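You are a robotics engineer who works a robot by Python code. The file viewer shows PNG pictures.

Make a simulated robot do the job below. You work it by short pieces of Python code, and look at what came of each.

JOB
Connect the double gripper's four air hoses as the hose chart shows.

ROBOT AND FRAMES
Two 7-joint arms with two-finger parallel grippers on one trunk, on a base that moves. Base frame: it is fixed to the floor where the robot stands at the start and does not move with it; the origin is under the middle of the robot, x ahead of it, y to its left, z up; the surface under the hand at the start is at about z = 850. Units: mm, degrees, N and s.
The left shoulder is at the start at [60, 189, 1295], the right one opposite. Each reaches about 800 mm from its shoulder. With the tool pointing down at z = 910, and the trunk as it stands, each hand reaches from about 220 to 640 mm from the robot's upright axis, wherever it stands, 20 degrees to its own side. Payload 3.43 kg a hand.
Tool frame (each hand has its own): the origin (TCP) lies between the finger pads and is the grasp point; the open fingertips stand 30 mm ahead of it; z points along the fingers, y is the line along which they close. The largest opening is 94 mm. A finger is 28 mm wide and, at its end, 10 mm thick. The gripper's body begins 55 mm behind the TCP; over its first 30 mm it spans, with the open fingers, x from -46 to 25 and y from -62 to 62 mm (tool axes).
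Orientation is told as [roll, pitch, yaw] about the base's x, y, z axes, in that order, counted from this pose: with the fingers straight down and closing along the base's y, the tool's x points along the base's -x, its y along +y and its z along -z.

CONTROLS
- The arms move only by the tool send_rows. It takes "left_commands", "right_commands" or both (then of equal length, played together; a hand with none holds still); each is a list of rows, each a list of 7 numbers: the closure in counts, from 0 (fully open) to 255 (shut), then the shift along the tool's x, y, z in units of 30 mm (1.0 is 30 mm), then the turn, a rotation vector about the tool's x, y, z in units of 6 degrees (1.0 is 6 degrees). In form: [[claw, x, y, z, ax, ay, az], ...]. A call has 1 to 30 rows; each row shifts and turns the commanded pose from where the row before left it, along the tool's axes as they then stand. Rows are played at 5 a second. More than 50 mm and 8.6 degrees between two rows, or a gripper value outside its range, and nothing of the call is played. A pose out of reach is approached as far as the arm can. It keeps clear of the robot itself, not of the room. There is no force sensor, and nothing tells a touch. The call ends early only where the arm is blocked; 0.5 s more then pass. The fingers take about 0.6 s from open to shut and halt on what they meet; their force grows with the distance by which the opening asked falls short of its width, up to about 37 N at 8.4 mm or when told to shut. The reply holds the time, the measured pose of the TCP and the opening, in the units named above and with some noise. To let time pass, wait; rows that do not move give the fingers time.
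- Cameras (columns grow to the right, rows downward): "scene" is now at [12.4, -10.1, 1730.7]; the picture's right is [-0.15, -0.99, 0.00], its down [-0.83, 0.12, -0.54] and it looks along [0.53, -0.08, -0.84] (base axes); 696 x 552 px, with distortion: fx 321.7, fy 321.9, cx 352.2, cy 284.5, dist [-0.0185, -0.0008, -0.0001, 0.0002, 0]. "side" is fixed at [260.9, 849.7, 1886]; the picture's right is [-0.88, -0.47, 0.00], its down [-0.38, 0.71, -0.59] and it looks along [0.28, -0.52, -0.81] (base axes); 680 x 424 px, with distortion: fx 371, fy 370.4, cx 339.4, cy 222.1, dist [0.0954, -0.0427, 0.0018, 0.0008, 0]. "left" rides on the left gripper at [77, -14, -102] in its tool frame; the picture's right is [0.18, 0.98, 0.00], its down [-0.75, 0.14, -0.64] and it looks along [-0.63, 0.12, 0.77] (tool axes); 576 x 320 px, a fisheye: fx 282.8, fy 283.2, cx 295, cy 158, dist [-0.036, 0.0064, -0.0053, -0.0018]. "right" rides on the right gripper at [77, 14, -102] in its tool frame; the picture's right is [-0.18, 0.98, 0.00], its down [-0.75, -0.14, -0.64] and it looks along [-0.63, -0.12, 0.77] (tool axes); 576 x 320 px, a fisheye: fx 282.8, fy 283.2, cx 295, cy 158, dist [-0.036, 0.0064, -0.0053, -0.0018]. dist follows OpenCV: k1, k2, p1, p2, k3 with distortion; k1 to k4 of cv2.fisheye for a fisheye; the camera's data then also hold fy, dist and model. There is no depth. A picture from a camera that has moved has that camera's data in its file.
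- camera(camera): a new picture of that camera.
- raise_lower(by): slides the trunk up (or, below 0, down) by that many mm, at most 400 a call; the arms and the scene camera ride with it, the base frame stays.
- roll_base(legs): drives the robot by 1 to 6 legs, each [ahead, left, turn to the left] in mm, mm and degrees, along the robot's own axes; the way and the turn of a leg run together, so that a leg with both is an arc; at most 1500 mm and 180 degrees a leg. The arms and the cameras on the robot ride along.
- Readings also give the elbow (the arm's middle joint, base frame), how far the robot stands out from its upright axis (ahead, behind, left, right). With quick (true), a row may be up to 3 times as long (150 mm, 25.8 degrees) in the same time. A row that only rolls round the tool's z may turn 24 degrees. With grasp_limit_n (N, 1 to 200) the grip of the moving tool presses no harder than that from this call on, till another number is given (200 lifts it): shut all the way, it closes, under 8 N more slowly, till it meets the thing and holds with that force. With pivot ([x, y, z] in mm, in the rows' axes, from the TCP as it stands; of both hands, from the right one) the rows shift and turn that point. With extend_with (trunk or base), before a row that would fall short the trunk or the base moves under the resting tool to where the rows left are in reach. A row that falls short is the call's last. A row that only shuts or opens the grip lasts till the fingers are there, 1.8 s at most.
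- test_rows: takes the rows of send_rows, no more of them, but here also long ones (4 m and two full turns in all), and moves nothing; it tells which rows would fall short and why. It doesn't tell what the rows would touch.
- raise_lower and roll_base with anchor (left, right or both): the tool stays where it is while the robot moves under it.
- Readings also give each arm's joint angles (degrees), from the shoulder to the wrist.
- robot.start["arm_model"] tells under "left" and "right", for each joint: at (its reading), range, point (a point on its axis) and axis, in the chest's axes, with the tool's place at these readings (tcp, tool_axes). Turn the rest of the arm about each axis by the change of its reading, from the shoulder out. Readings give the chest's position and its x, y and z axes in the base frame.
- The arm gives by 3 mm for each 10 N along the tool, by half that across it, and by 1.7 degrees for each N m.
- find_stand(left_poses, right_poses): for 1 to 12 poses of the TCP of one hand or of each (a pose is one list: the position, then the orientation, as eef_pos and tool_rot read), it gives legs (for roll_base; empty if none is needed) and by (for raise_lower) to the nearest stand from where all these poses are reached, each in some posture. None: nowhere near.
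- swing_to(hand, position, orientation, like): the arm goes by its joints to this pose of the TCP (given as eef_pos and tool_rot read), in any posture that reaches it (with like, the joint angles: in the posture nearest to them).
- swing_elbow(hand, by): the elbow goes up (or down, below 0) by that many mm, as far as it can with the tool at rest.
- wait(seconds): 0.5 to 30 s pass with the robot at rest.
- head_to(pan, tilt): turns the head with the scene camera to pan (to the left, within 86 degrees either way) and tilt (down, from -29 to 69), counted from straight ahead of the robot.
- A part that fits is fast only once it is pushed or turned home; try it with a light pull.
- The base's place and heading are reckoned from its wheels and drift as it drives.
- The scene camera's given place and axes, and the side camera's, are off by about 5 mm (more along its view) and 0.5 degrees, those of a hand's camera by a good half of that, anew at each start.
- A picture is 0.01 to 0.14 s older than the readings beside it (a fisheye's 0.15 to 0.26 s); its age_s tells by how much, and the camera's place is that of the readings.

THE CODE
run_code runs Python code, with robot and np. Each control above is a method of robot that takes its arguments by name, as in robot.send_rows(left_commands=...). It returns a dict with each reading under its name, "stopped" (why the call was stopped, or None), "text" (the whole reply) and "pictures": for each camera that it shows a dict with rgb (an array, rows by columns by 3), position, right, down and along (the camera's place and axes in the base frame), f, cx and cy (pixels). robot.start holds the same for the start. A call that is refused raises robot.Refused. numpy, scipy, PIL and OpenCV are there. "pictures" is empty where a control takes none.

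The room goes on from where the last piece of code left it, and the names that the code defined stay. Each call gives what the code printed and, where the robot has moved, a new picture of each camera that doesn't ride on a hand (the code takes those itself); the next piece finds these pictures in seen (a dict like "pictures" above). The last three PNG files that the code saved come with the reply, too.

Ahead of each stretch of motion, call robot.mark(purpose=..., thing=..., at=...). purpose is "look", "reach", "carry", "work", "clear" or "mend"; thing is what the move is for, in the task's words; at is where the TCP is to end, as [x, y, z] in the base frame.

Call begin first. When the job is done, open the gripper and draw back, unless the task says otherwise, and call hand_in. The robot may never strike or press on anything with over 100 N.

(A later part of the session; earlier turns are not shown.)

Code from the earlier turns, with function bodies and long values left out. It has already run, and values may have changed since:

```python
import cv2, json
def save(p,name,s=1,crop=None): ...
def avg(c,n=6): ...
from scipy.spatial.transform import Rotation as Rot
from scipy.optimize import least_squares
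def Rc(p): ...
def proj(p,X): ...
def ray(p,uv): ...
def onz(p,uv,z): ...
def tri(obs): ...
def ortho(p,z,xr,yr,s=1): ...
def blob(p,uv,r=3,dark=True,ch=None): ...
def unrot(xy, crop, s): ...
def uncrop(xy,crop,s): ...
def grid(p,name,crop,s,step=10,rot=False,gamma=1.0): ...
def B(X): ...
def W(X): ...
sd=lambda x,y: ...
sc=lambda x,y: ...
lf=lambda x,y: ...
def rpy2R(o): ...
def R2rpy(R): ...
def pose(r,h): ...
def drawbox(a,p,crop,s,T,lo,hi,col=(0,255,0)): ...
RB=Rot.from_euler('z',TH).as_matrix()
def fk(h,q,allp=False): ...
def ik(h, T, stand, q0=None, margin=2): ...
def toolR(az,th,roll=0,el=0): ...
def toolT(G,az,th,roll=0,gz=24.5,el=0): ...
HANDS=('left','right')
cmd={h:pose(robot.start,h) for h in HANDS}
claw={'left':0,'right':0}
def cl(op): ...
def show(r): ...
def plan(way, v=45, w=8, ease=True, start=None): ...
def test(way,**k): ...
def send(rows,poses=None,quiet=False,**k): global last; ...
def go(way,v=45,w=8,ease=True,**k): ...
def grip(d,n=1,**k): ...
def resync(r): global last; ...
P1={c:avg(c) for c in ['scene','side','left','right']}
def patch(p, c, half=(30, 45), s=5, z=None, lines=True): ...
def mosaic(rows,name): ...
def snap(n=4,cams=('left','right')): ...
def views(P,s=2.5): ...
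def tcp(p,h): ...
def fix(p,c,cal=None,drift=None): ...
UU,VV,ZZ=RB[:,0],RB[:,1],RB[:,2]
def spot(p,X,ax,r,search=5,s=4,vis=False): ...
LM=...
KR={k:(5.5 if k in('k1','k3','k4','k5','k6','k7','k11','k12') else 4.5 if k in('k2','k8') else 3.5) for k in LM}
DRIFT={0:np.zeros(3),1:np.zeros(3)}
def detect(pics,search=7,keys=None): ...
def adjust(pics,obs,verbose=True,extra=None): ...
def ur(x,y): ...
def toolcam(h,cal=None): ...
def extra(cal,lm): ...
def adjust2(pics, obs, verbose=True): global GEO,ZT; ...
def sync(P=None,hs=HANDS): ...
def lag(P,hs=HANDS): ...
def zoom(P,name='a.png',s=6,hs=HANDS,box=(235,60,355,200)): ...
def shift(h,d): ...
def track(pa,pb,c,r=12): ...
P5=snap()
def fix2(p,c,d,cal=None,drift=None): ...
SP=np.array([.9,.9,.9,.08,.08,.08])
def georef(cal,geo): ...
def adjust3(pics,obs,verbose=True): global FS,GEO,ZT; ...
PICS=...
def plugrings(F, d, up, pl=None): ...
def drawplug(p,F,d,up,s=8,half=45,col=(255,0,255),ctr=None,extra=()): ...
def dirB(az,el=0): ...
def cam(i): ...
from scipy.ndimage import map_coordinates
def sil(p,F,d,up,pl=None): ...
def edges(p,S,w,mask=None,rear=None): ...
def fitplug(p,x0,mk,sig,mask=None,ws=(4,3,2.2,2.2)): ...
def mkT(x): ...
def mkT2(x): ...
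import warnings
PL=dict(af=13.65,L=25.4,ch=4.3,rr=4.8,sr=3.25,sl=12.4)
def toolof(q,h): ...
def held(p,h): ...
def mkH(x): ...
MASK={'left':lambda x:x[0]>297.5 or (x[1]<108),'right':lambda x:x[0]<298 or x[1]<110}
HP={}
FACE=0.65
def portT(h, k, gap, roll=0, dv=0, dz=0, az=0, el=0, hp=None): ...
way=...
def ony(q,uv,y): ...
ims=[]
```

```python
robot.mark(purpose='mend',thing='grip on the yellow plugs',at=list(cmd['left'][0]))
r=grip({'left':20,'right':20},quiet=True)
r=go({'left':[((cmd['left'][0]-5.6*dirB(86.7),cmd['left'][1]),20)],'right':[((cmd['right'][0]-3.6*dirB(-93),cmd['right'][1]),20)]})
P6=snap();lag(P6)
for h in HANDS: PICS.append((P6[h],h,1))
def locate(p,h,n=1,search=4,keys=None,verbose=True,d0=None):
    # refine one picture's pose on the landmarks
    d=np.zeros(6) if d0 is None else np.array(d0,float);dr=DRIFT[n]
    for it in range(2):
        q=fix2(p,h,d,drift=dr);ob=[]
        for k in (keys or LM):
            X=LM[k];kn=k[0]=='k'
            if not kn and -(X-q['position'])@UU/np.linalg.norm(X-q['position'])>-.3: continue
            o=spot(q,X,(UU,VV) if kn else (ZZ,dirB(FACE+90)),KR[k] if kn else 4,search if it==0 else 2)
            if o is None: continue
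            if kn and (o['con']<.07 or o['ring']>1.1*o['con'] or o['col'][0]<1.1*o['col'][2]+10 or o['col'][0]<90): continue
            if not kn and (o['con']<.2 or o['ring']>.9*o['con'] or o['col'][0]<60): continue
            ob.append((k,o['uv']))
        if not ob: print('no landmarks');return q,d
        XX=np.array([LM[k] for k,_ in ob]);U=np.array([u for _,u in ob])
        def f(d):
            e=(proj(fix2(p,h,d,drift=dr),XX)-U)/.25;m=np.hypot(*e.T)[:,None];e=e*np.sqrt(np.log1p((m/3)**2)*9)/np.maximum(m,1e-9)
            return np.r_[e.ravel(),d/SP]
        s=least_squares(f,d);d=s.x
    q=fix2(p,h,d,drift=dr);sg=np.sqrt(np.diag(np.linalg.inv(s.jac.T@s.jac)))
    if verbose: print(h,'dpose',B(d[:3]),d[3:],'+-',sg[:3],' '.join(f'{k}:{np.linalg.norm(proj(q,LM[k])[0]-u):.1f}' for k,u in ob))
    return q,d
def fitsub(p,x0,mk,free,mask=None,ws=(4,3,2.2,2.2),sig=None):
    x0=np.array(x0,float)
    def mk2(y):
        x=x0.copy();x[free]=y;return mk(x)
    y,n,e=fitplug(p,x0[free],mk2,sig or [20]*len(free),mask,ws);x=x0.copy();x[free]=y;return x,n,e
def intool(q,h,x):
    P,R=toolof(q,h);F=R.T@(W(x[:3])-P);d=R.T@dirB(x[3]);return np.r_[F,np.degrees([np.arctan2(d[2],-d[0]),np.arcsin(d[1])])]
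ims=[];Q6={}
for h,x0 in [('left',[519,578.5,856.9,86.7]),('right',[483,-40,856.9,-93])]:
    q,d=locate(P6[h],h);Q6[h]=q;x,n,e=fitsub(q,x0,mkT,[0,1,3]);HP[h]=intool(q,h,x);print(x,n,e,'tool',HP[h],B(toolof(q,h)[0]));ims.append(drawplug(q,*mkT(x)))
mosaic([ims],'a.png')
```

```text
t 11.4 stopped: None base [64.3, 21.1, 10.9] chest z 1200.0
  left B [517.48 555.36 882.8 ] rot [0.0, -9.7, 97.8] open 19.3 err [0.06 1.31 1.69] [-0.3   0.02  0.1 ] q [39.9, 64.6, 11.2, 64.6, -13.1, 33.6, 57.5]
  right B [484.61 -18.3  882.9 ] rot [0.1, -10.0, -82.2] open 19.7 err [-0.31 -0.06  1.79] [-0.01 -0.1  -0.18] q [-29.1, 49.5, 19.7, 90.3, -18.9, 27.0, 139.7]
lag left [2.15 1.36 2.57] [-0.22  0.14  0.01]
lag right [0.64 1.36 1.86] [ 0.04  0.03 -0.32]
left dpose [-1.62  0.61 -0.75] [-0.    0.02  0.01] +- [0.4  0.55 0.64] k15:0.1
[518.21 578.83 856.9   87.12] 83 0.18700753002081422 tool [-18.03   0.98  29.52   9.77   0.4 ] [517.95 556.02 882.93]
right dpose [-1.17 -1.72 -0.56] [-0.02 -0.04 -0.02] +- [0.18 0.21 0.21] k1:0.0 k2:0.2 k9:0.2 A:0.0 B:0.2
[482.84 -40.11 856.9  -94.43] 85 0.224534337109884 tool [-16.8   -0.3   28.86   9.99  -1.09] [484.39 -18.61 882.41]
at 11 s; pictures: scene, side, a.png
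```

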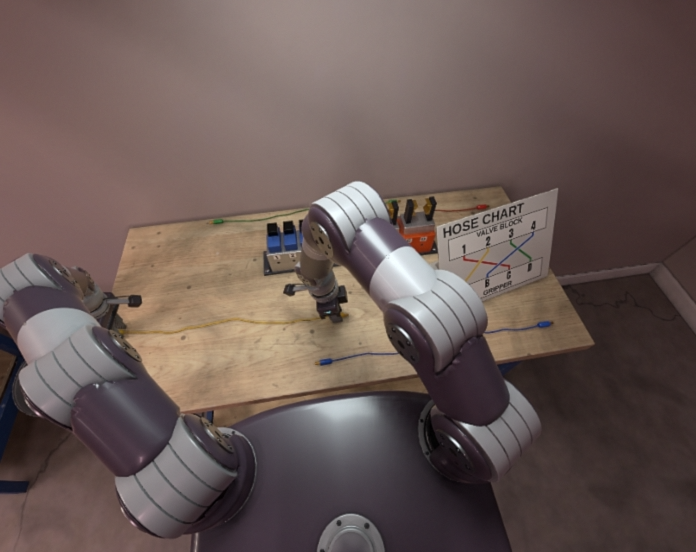

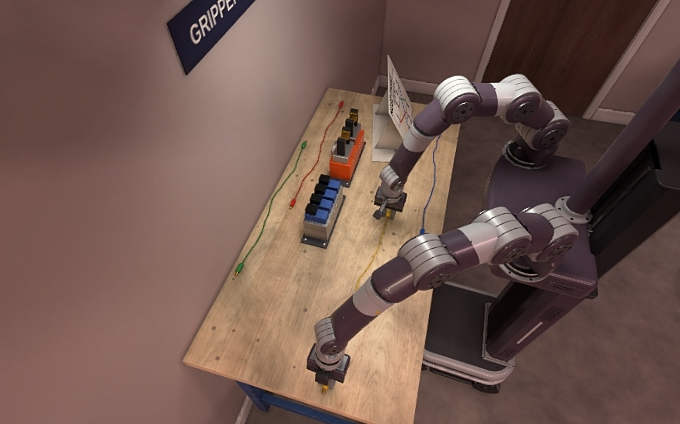

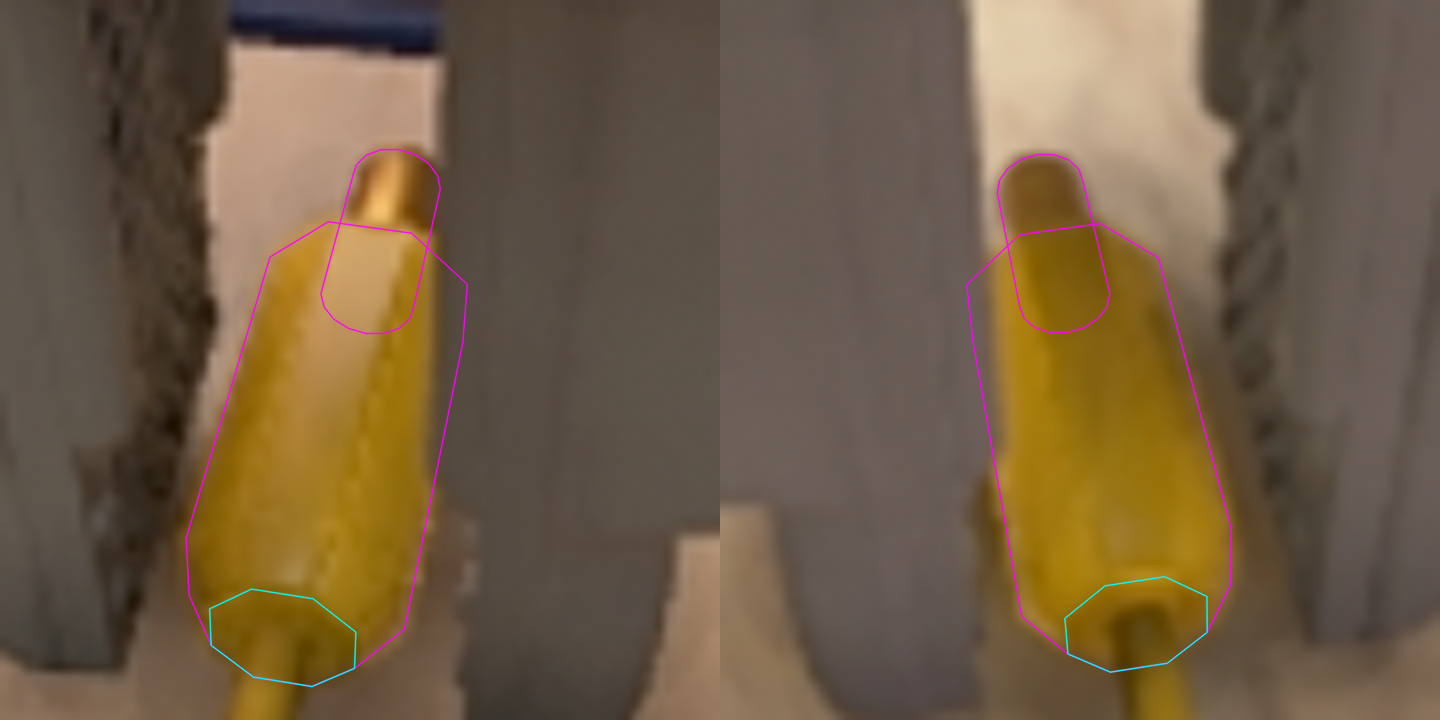

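```python
r=go({h:[(shift(h,[0,0,-1.2]),18)] for h in HANDS},quiet=True)
r=grip({'left':0,'right':0})
P7=snap();lag(P7)
MASK={'left':lambda x:x[0]>297.5 or (x[1]<104),'right':lambda x:x[0]<298 or x[1]<106}
ims=[]
for h,x0 in [('left',[518.2,578.8,856.9,86.7]),('right',[483,-40,856.9,-93.3])]:
    q,d=locate(P7[h],h);x,n,e=fitsub(q,x0,mkT,[0,1,3],MASK[h],ws=(3,2.2,2.2));HP[h]=intool(q,h,x);print(x,n,e,'tool',HP[h],B(toolof(q,h)[0]));ims.append(drawplug(q,*mkT(x)))
mosaic([ims],'a.png')
```

```text
t 12.7 stopped: None base [64.3, 21.1, 10.9] chest z 1199.9
  left B [516.75 556.32 881.9 ] rot [0.0, -9.7, 97.8] open 12.7 err [-0.68  2.27  1.99] [-0.3   0.02  0.1 ] q [40.0, 64.8, 11.2, 64.5, -13.1, 33.5, 57.4]
  right B [484.24 -18.13 881.8 ] rot [-0.1, -10.1, -82.4] open 12.8 err [-0.68  0.12  1.89] [-0.09  0.1  -0.42] q [-29.1, 49.8, 19.6, 90.0, -18.7, 27.3, 139.5]
lag left [0.29 1.51 2.21] [-0.19  0.1   0.13]
lag right [-0.54  0.85  1.52] [-0.14  0.23 -0.27]
left dpose [ 0.44 -0.25  0.15] [-0. -0. -0.] +- [0.4  0.55 0.64] k15:0.0
[518.72 578.27 856.9   88.31] 53 0.3463461466703233 tool [-18.3    0.65  28.9    9.8    1.48] [518.15 555.32 882.26]
right dpose [ 0.66 -0.77  0.06] [-0.01 -0.05 -0.02] +- [0.17 0.21 0.2 ] k1:0.1 k2:0.1 k9:0.1 A:0.0 B:0.1
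[483.2  -40.54 856.9  -94.05] 53 0.1745892877987252 tool [-17.75  -0.47  28.17  10.18  -0.76] [485.03 -18.16 881.49]
at 13 s; pictures: scene, side, a.png
```

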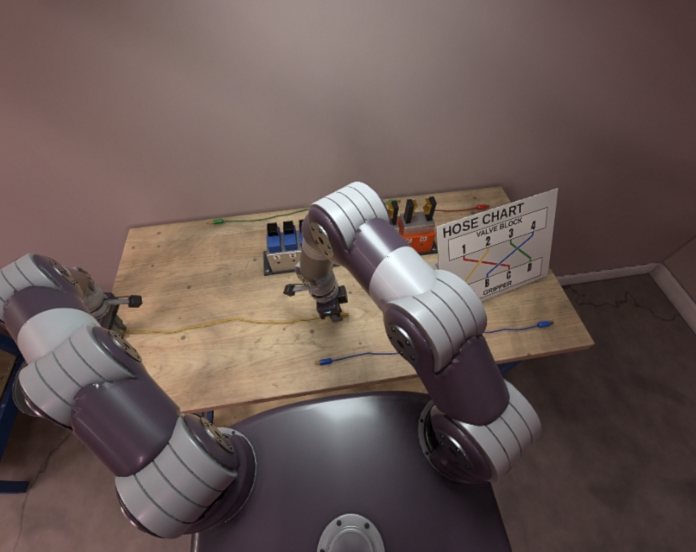

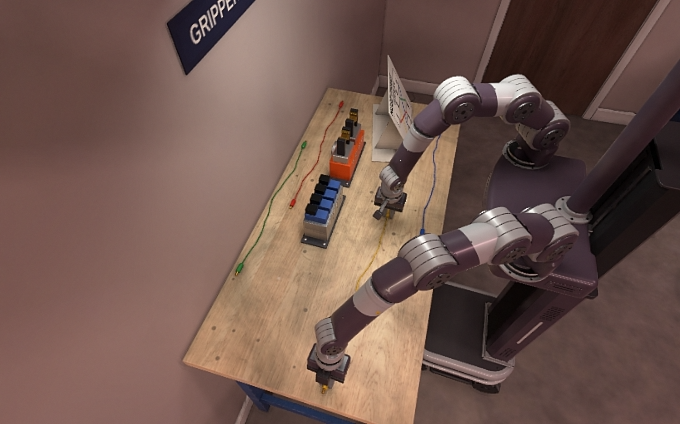

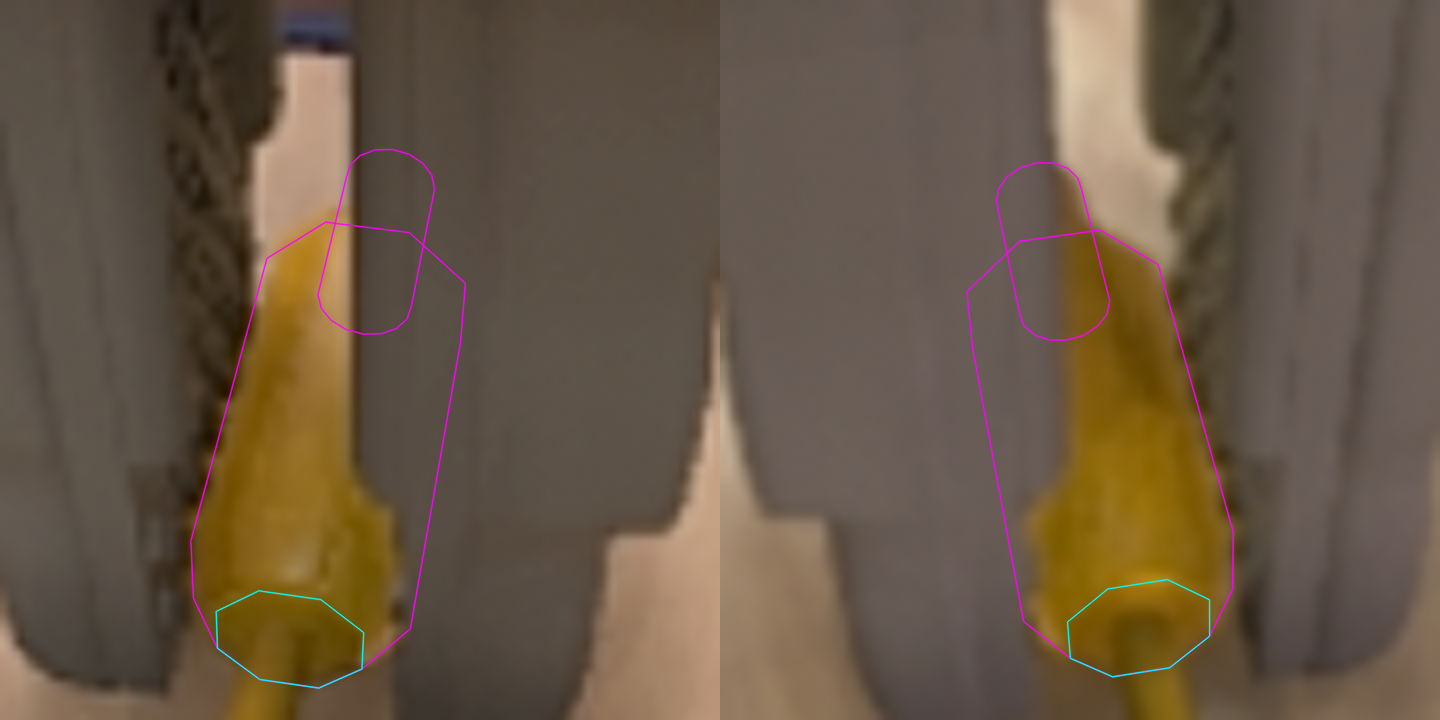

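```python
HP['left']=np.array([-18.6,0,28.5,9.8,0]);HP['right']=np.array([-17.9,0,28.2,10.1,0])
robot.mark(purpose='carry',thing='yellow hose to port 2 and port A',at=list(portT('left','2',0)[0]))
way={'left':[(toolT([528,530,890],79,10),None),(toolT([570,300,925],38,10),None),(portT('left','2',19),None)],
     'right':[(toolT([492,-22,890],-85,10),None),(toolT([545,-90,922],-42,10),None),(portT('right','A',85),None)]}
r=go(way,v=40)
P8=snap();lag(P8);views(P8)
def tipinfo(q,h,k):
    P,R=toolof(q,h);F,d,up=mkH(HP[h]);T=P+R@(F+d*PL['sl']);dw=R@d;e=T-LM[k]
    o=np.array([e@dirB(FACE),e@dirB(FACE+90),e[2]])
    print(h,k,'tip-port (in,left,up)',o,'axis az,el',np.degrees([np.arcsin(dw@dirB(FACE+90)),np.arcsin(dw[2])]));return o
Q8={}
for h,k in (('left','2'),('right','A')):
    Q8[h],d=locate(P8[h],h);tipinfo(Q8[h],h,k)
```

```text
t 16.7 stopped: None base [64.3, 21.1, 10.9] chest z 1199.9
  left B [612.71  81.49 927.1 ] rot [-0.2, -9.7, 11.8] open 12.6 err [0.94 2.54 1.81] [-0.2   0.1   0.12] q [-14.1, 49.9, 16.4, 78.8, -5.2, 25.5, 19.5]
  right B [ 545.91 -169.38  928.2 ] rot [0.0, -10.1, 11.3] open 12.9 err [-3.32 -1.6   3.32] [-0.    0.   -0.35] q [-2.1, 44.4, 11.1, 105.6, -2.1, 8.8, 3.8]
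lag left [1.49 2.1  2.4 ] [-0.23  0.15  0.2 ]
lag right [-2.08  0.45  1.63] [-0.06 -0.13 -0.3 ]
left dpose [ 0.54 -0.58  0.36] [-0.05  0.01 -0.07] +- [0.18 0.13 0.16] k4:0.1 k5:0.2 k11:0.1 k12:0.0 k13:0.1 k14:0.2 k16:0.2 3:0.1 4:0.0 A:0.1
left 2 tip-port (in,left,up) [-4.63  1.45  2.66] axis az,el [ 0.13 -0.17]
right dpose [ 1.28 -1.57 -0.05] [-0.   -0.02 -0.08] +- [0.26 0.21 0.37] k1:0.1 k2:0.2 2:0.6 3:0.2 4:0.1
right A tip-port (in,left,up) [-73.35  -1.37   1.67] axis az,el [-0.39  0.15]
at 17 s; pictures: scene, side, left.png, right.png
```

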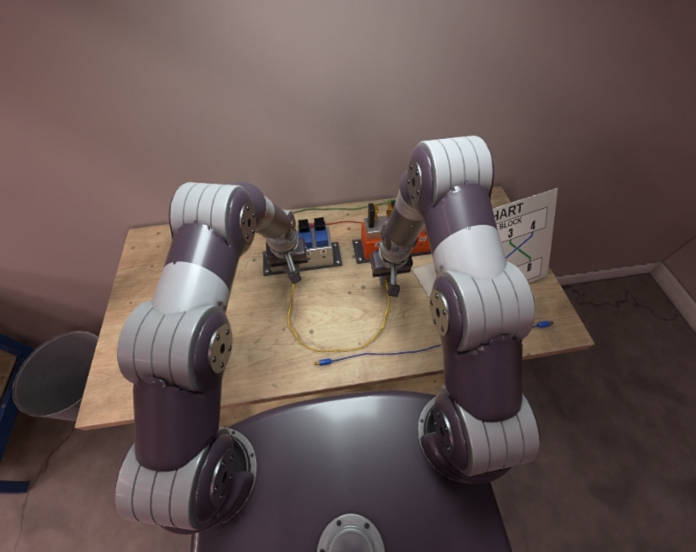

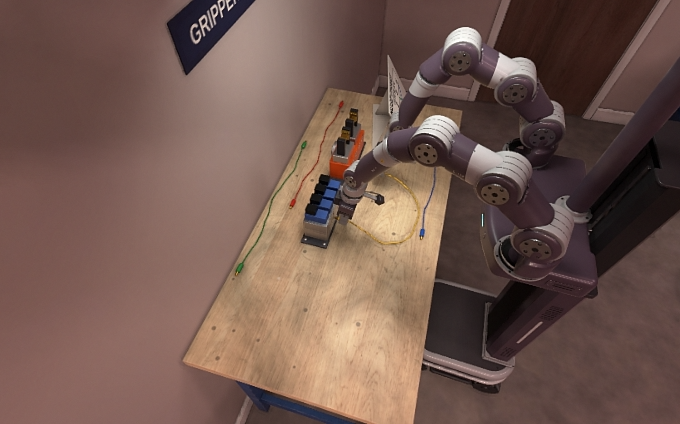

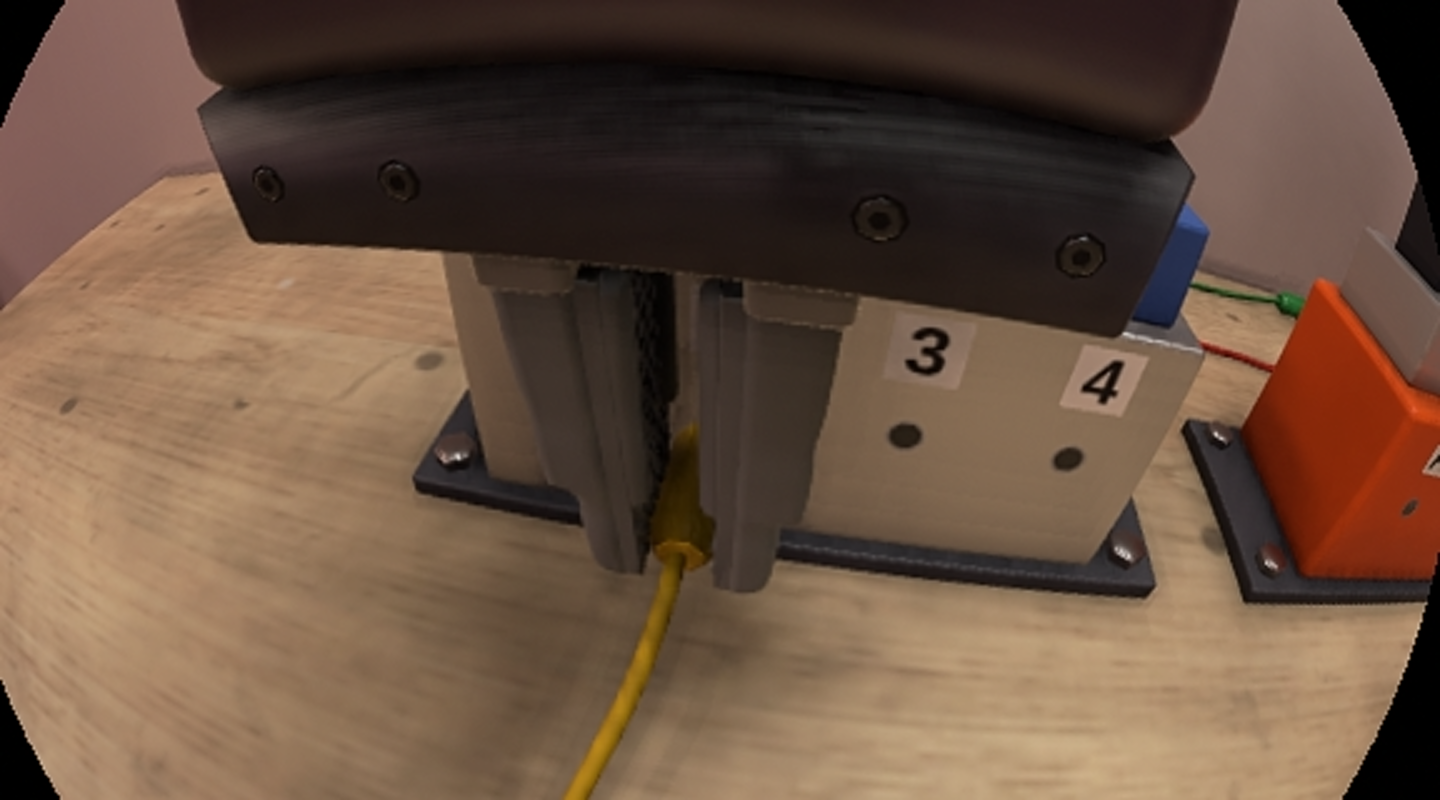

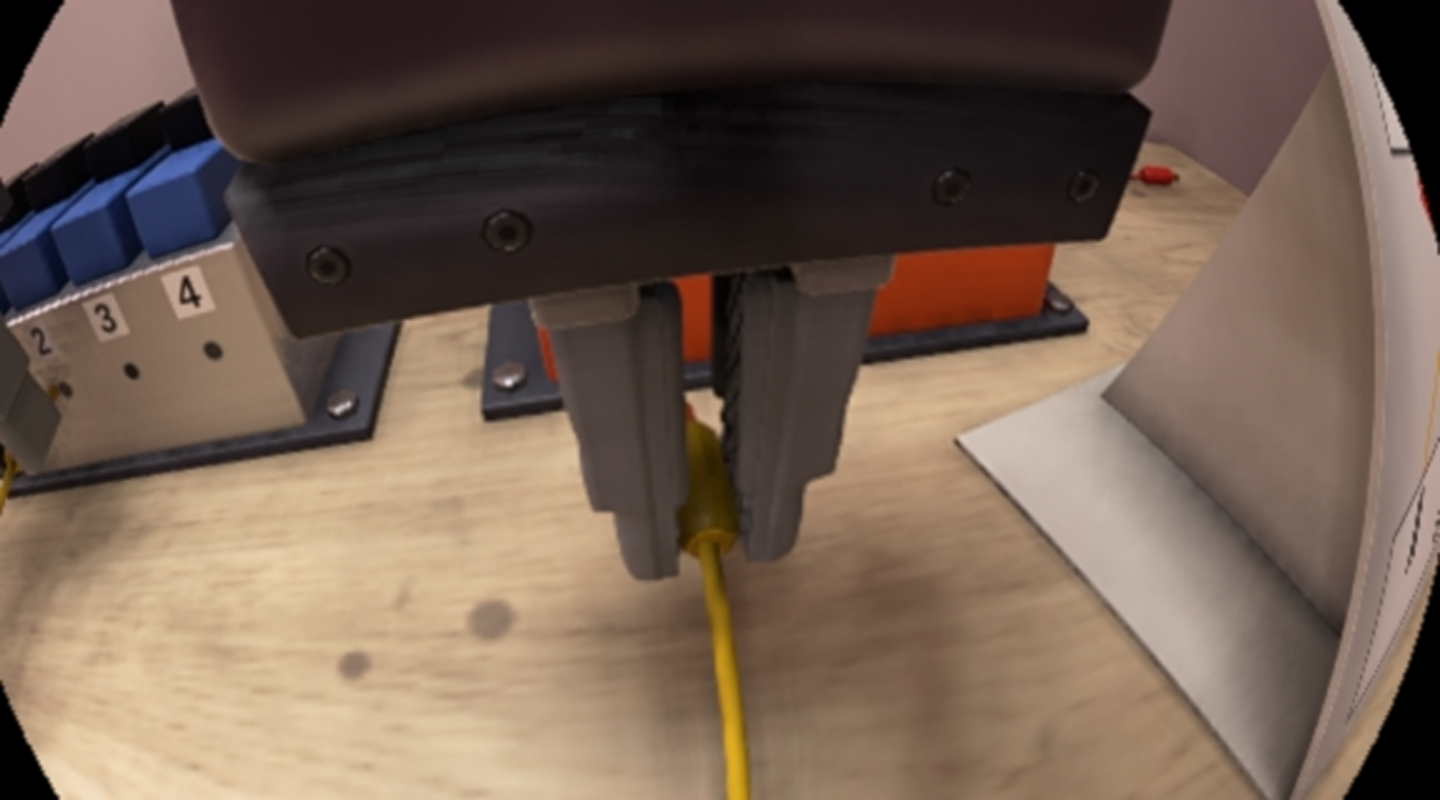

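```python
def circ(k,r=4): 
    a=np.linspace(0,2*np.pi,24);return LM[k]+r*np.outer(np.cos(a),ZZ)+r*np.outer(np.sin(a),dirB(FACE+90))
def plugW(q,h):
    P,R=toolof(q,h);F,d,up=mkH(HP[h]);return P+R@F,R@d,R@up
a=drawplug(Q8['right'],*plugW(Q8['left'],'left'),s=18,half=20,ctr=proj(Q8['right'],LM['2'])[0],extra=[circ('2')])
b=drawplug(Q8['right'],plugW(Q8['left'],'left')[0]-300*ZZ,UU,ZZ,s=18,half=20,ctr=proj(Q8['right'],LM['2'])[0])
mosaic([[a,b],[drawplug(Q8[h],*plugW(Q8[h],h),extra=[circ(k) for k in '23A']) for h in HANDS]],'a.png')
print([spot(Q8['left'],LM[k],(ZZ,VV),4,2)['dia'] for k in '34'])
mosaic([[cv2.resize(spot(Q8['left'],LM[k],(-ZZ,-VV),4,2)['im'],None,fx=6,fy=6) for k in '34']],'b.png')
```

```text
[np.float64(8.156394191823509), np.float64(8.205031439785696)]
at 17 s; pictures: a.png, b.png
```

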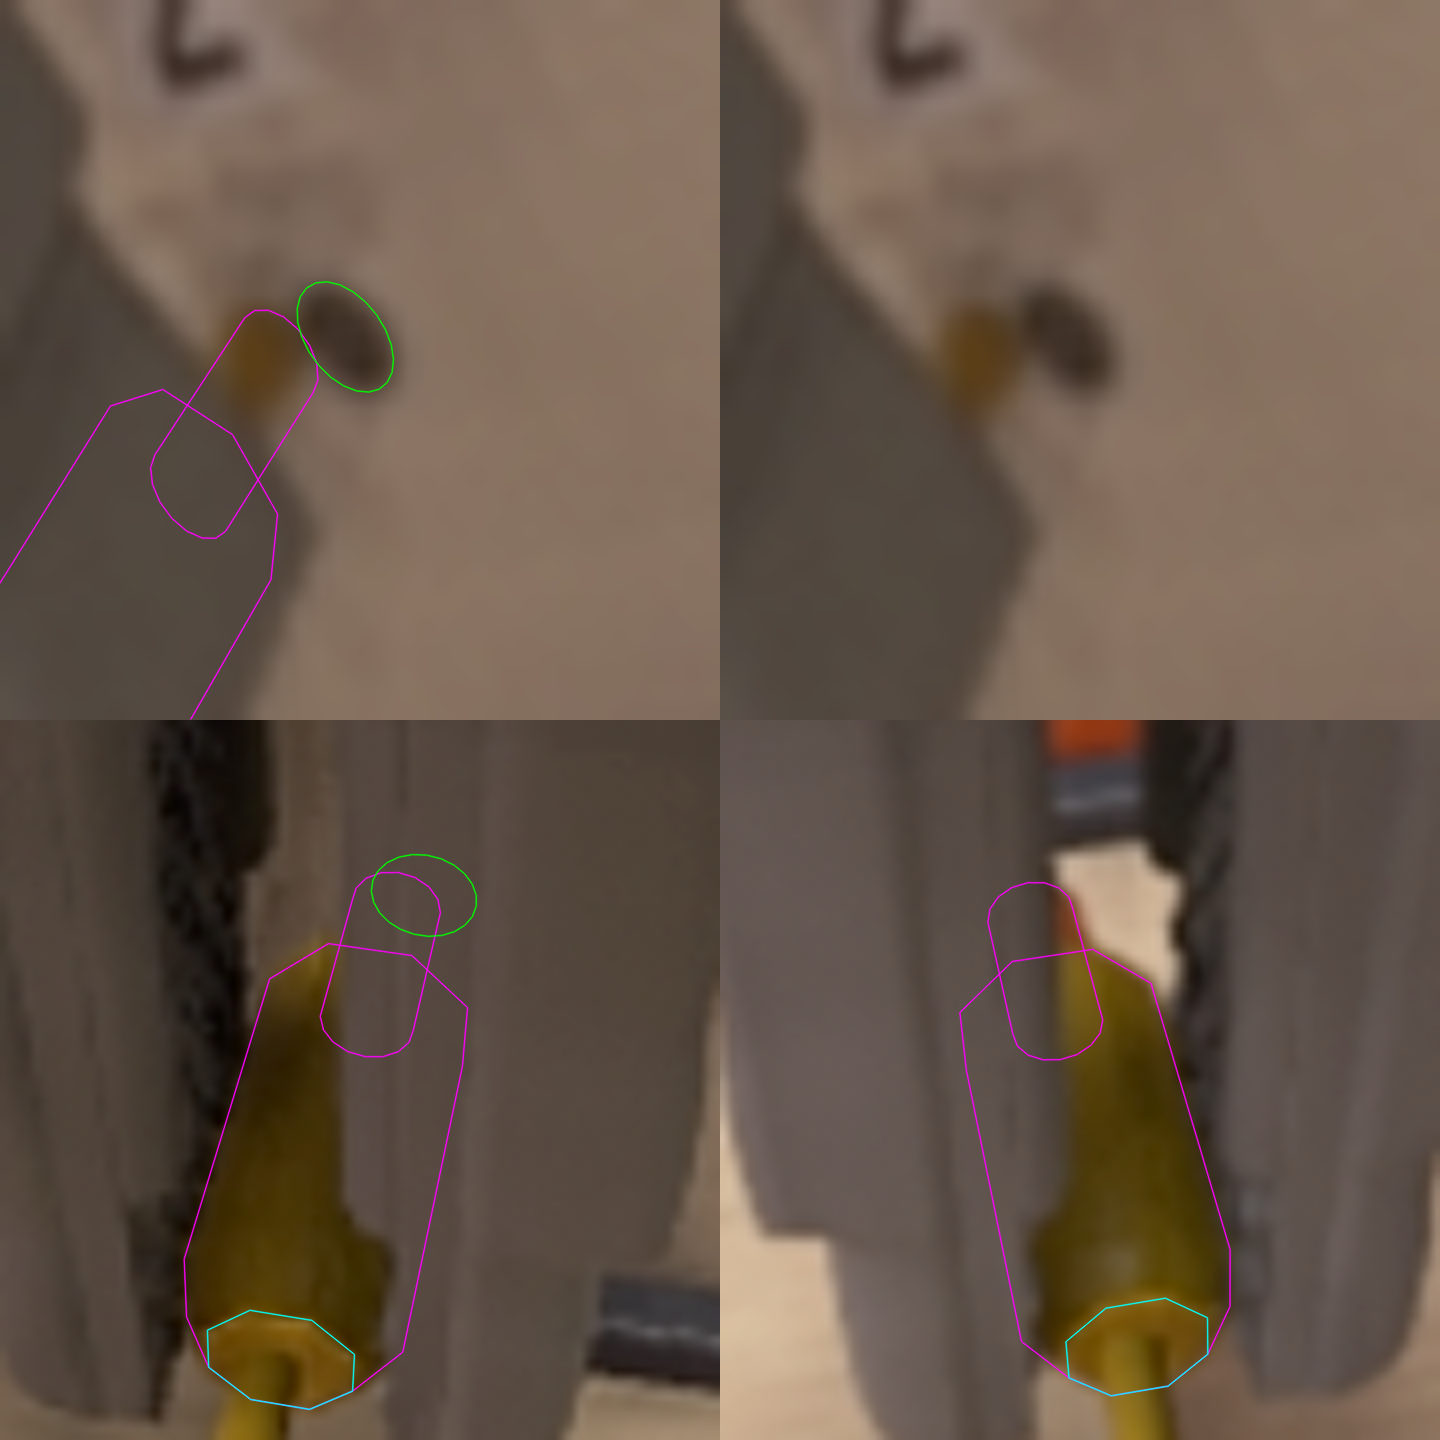

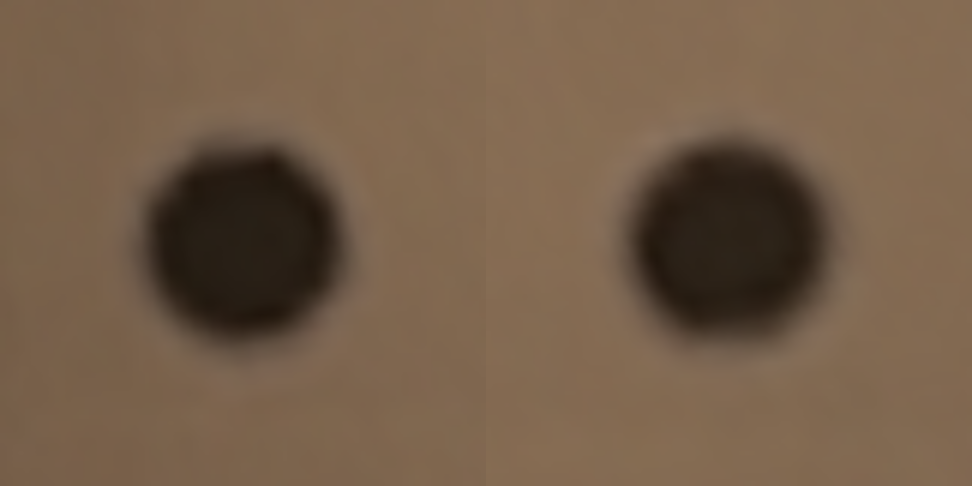

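```python
for h in HANDS: cmd[h]=toolof(Q8[h],h)
robot.mark(purpose='work',thing='yellow plug into port 2',at=list(portT('left','2',0)[0]))
r=go({'left':[(portT('left','2',14.6,dz=-.25,dv=-.1),None)]})
P9=snap();Q9={}
for h,k in (('left','2'),('right','A')):
    Q9[h],d=locate(P9[h],h,keys=[k for k in LM if k!='2']);tipinfo(Q9[h],h,k)
a=drawplug(Q9['right'],*plugW(Q9['left'],'left'),s=18,half=20,ctr=proj(Q9['right'],LM['2'])[0],extra=[circ('2')])
b=drawplug(Q9['right'],plugW(Q9['left'],'left')[0]-300*ZZ,UU,ZZ,s=18,half=20,ctr=proj(Q9['right'],LM['2'])[0])
mosaic([[a,b]],'a.png')
```

```text
t 17.2 stopped: None base [64.3, 21.1, 10.9] chest z 1199.9
  left B [615.5   80.13 923.9 ] rot [0.2, -10.1, 11.7] open 12.6 err [-0.67  1.24 -1.14] [ 0.2  -0.3   0.08] q [-14.4, 50.5, 16.5, 78.3, -6.7, 25.0, 21.0]
  right B [ 545.99 -169.49  928.1 ] rot [0.0, -10.1, 11.3] open 12.9 err [-2.44 -0.6   1.63] [0.07 0.15 0.04] q [-2.1, 44.4, 11.1, 105.5, -2.1, 8.8, 3.8]
left dpose [-2.29  0.39 -0.06] [-0.43  0.16  0.16] +- [0.26 0.14 0.22] k4:0.3 k5:0.3 k11:0.7 k12:0.5 k13:0.5 k14:0.3 k16:0.5 3:0.2 4:0.3
left 2 tip-port (in,left,up) [-3.51  1.55  0.34] axis az,el [0.27 0.2 ]
right dpose [ 0.23 -1.09  0.31] [ 0.02 -0.02 -0.03] +- [0.26 0.22 0.37] k1:0.1 k2:0.2 3:0.1 4:0.1
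right A tip-port (in,left,up) [-74.27  -0.85   1.85] axis az,el [-0.32  0.11]
at 17 s; pictures: scene, side, a.png
```

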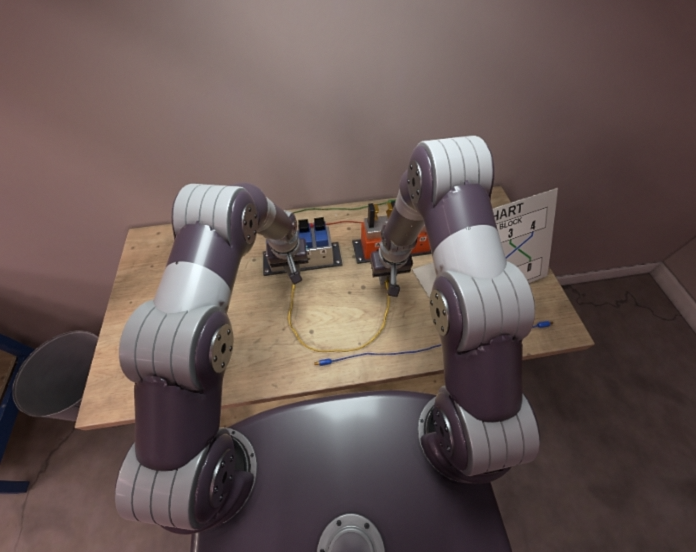

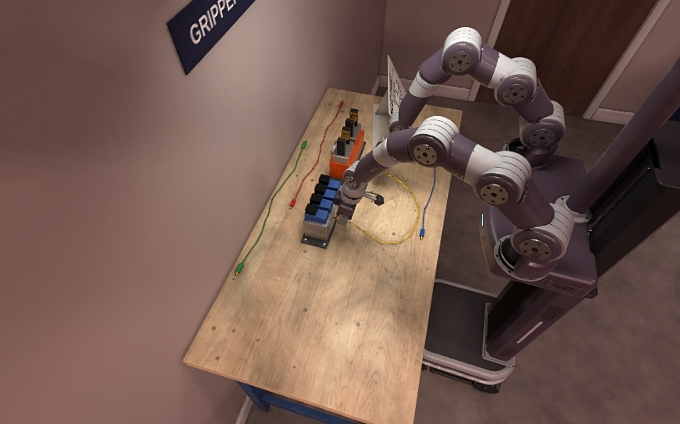

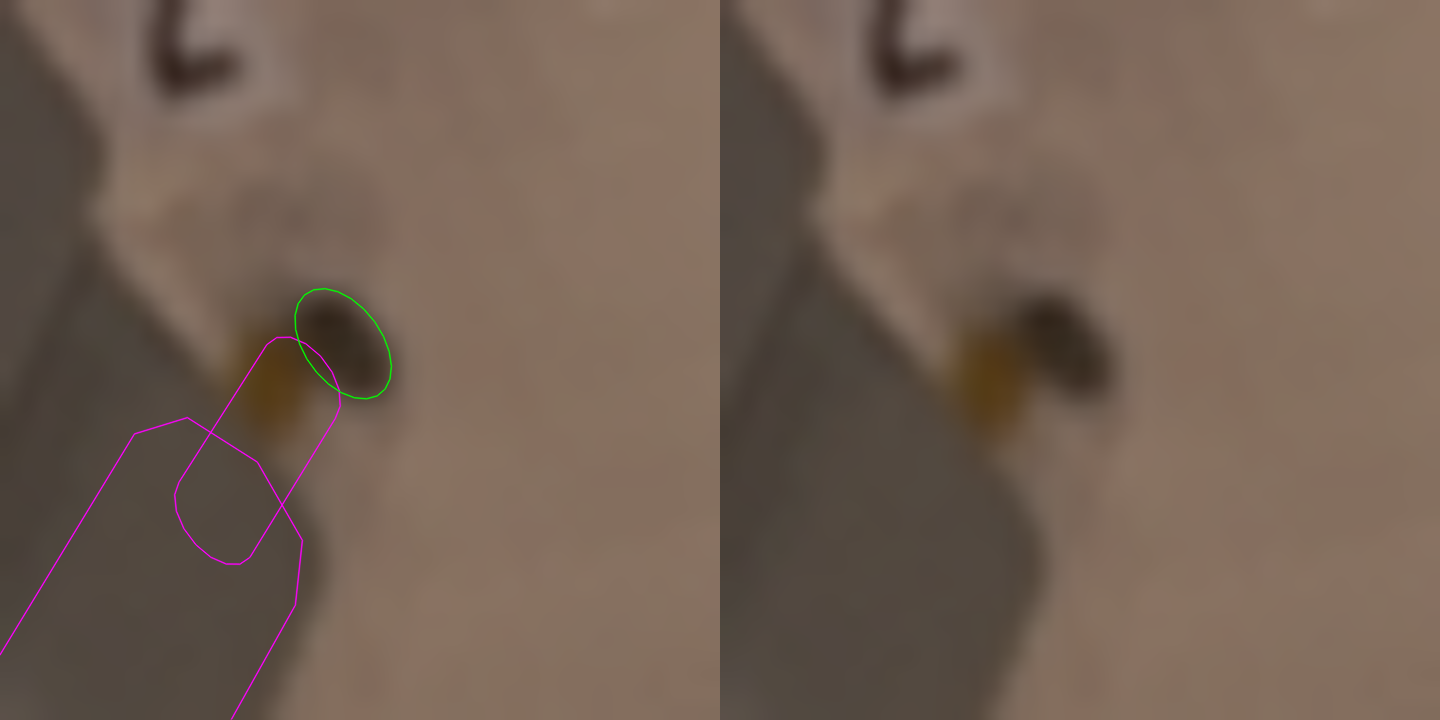

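```python
r=robot.wait(seconds=.5);last=r;show(r)
P9=snap();Q9={}
for h,k in (('left','2'),('right','A')):
    Q9[h],d=locate(P9[h],h,keys=[k for k in LM if k!='2']);tipinfo(Q9[h],h,k)
def sideview(Q,h,k,name='a.png'):
    o='right' if h=='left' else 'left'
    a=drawplug(Q[o],*plugW(Q[h],h),s=18,half=20,ctr=proj(Q[o],LM[k])[0],extra=[circ(k)])
    b=drawplug(Q[o],plugW(Q[h],h)[0]-300*ZZ,UU,ZZ,s=18,half=20,ctr=proj(Q[o],LM[k])[0])
    mosaic([[a,b]],name)
sideview(Q9,'left','2')
```

```text
t 17.7 stopped: None base [64.3, 21.1, 10.9] chest z 1199.9
  left B [615.46  79.93 924.  ] rot [0.2, -10.1, 11.7] open 12.6 err [-0.71  1.04 -1.04] [ 0.2  -0.3   0.08] q [-14.4, 50.5, 16.5, 78.3, -6.7, 25.0, 21.1]
  right B [ 545.89 -169.47  928.2 ] rot [0.0, -10.1, 11.3] open 12.8 err [-2.54 -0.58  1.73] [0.07 0.15 0.04] q [-2.1, 44.4, 11.1, 105.5, -2.1, 8.8, 3.8]
left dpose [-1.21  0.23 -0.94] [-0.06  0.05  0.02] +- [0.24 0.13 0.2 ] k4:0.1 k5:0.1 k11:0.2 k12:0.1 k13:0.1 k14:0.2 k16:0.2 3:0.0 4:0.0
left 2 tip-port (in,left,up) [-2.36  1.15 -0.27] axis az,el [0.13 0.41]
right dpose [ 0.32 -1.01  0.18] [ 0.02 -0.01 -0.03] +- [0.26 0.22 0.37] k1:0.1 k2:0.2 3:0.1 4:0.1
right A tip-port (in,left,up) [-74.28  -0.85   1.83] axis az,el [-0.32  0.12]
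at 18 s; pictures: scene, side, a.png
```

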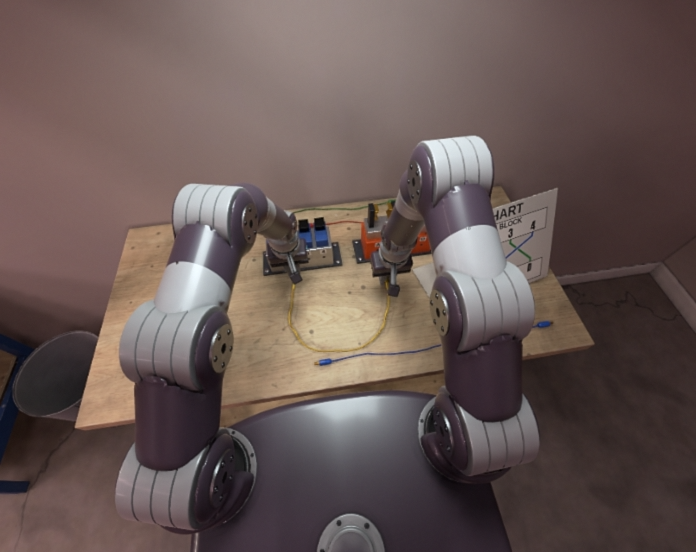

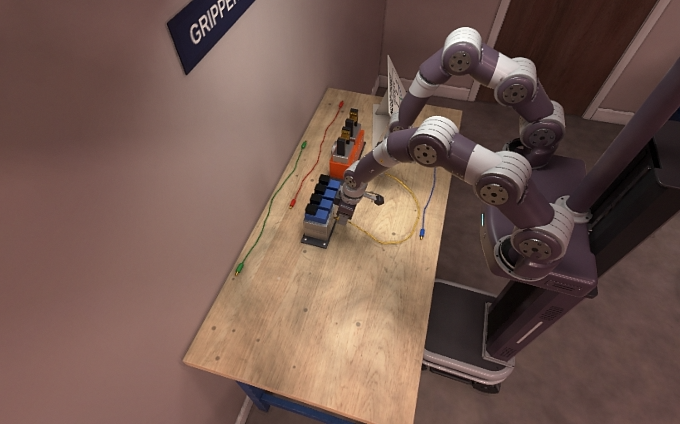

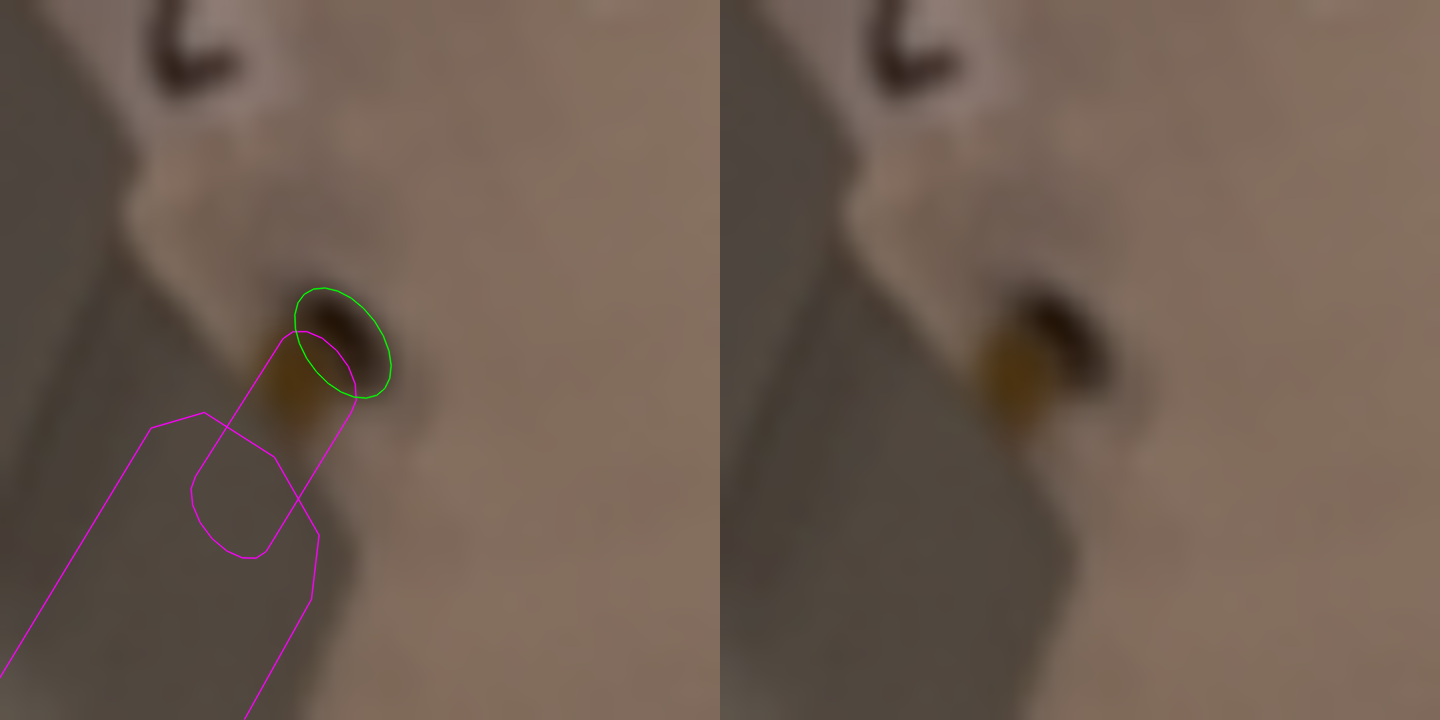

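```python
def fshift(h,d,T=None):
    T=T or cmd[h];return (T[0]+d[0]*dirB(FACE)+d[1]*dirB(FACE+90)+d[2]*ZZ,T[1])
def steps(st,hold=1,**k):
    # st: {hand:[(T,opening)...]} one row each
    rows={};poses={}
    for h,l in st.items():
        P,R=cmd[h];c=claw[h];rows[h]=[];poses[h]=[]
        for T,o in list(l)+[(l[-1][0],None)]*hold:
            if o is not None: c=float(round(cl(o)))
            rows[h].append([c,*map(float,R.T@(T[0]-P)/30),*map(float,np.degrees(Rot.from_matrix(R.T@T[1]).as_rotvec())/6)]);P,R=T;poses[h].append(T)
    return send(rows,poses,**k)
r=steps({'left':[(fshift('left',[x,-1.25,.1]),None) for x in (0,1,3,6,9,12,14.8)]})
def check(pairs,skip=''):
    P=snap();Q={};E={}
    for h in HANDS:
        Q[h],d=locate(P[h],h,n=NOW,keys=[k for k in LM if k not in skip])
        if h in pairs: E[h]=tipinfo(Q[h],h,pairs[h])
    return P,Q,E
NOW=1
P10,Q10,E=check({'left':'2'},'2')
sideview(Q10,'left','2')
mosaic([[drawplug(Q10[h],*plugW(Q10[h],h)) for h in HANDS]],'b.png')
```

```text
t 19.4 stopped: None base [64.2, 21.1, 10.9] chest z 1200.7
  left B [625.29  79.14 924.4 ] rot [0.3, -9.2, 11.8] open 12.6 err [-5.69  1.33 -0.74] [0.29 0.6  0.2 ] q [-14.2, 53.4, 14.7, 74.5, -5.6, 28.6, 19.8]
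  right B [ 547.01 -168.98  927.2 ] rot [0.0, -10.1, 11.3] open 12.8 err [-1.42 -0.09  0.73] [0.07 0.15 0.04] q [-2.1, 44.5, 11.0, 105.4, -2.1, 8.9, 3.8]
left dpose [-0.33 -0.64 -0.29] [0.01 0.04 0.15] +- [0.24 0.12 0.2 ] k5:0.1 k11:0.1 k12:0.1 k13:0.0 k14:0.1 k16:0.4 1:1.3 3:0.1 4:0.0
left 2 tip-port (in,left,up) [ 7.75 -0.15 -1.63] axis az,el [ 0.34 -0.53]
right dpose [ 0.62 -0.36  0.91] [ 0.03 -0.03 -0.01] +- [0.27 0.22 0.37] k1:0.1 k2:0.2 3:0.1 4:0.1
at 19 s; pictures: scene, side, a.png, b.png
```

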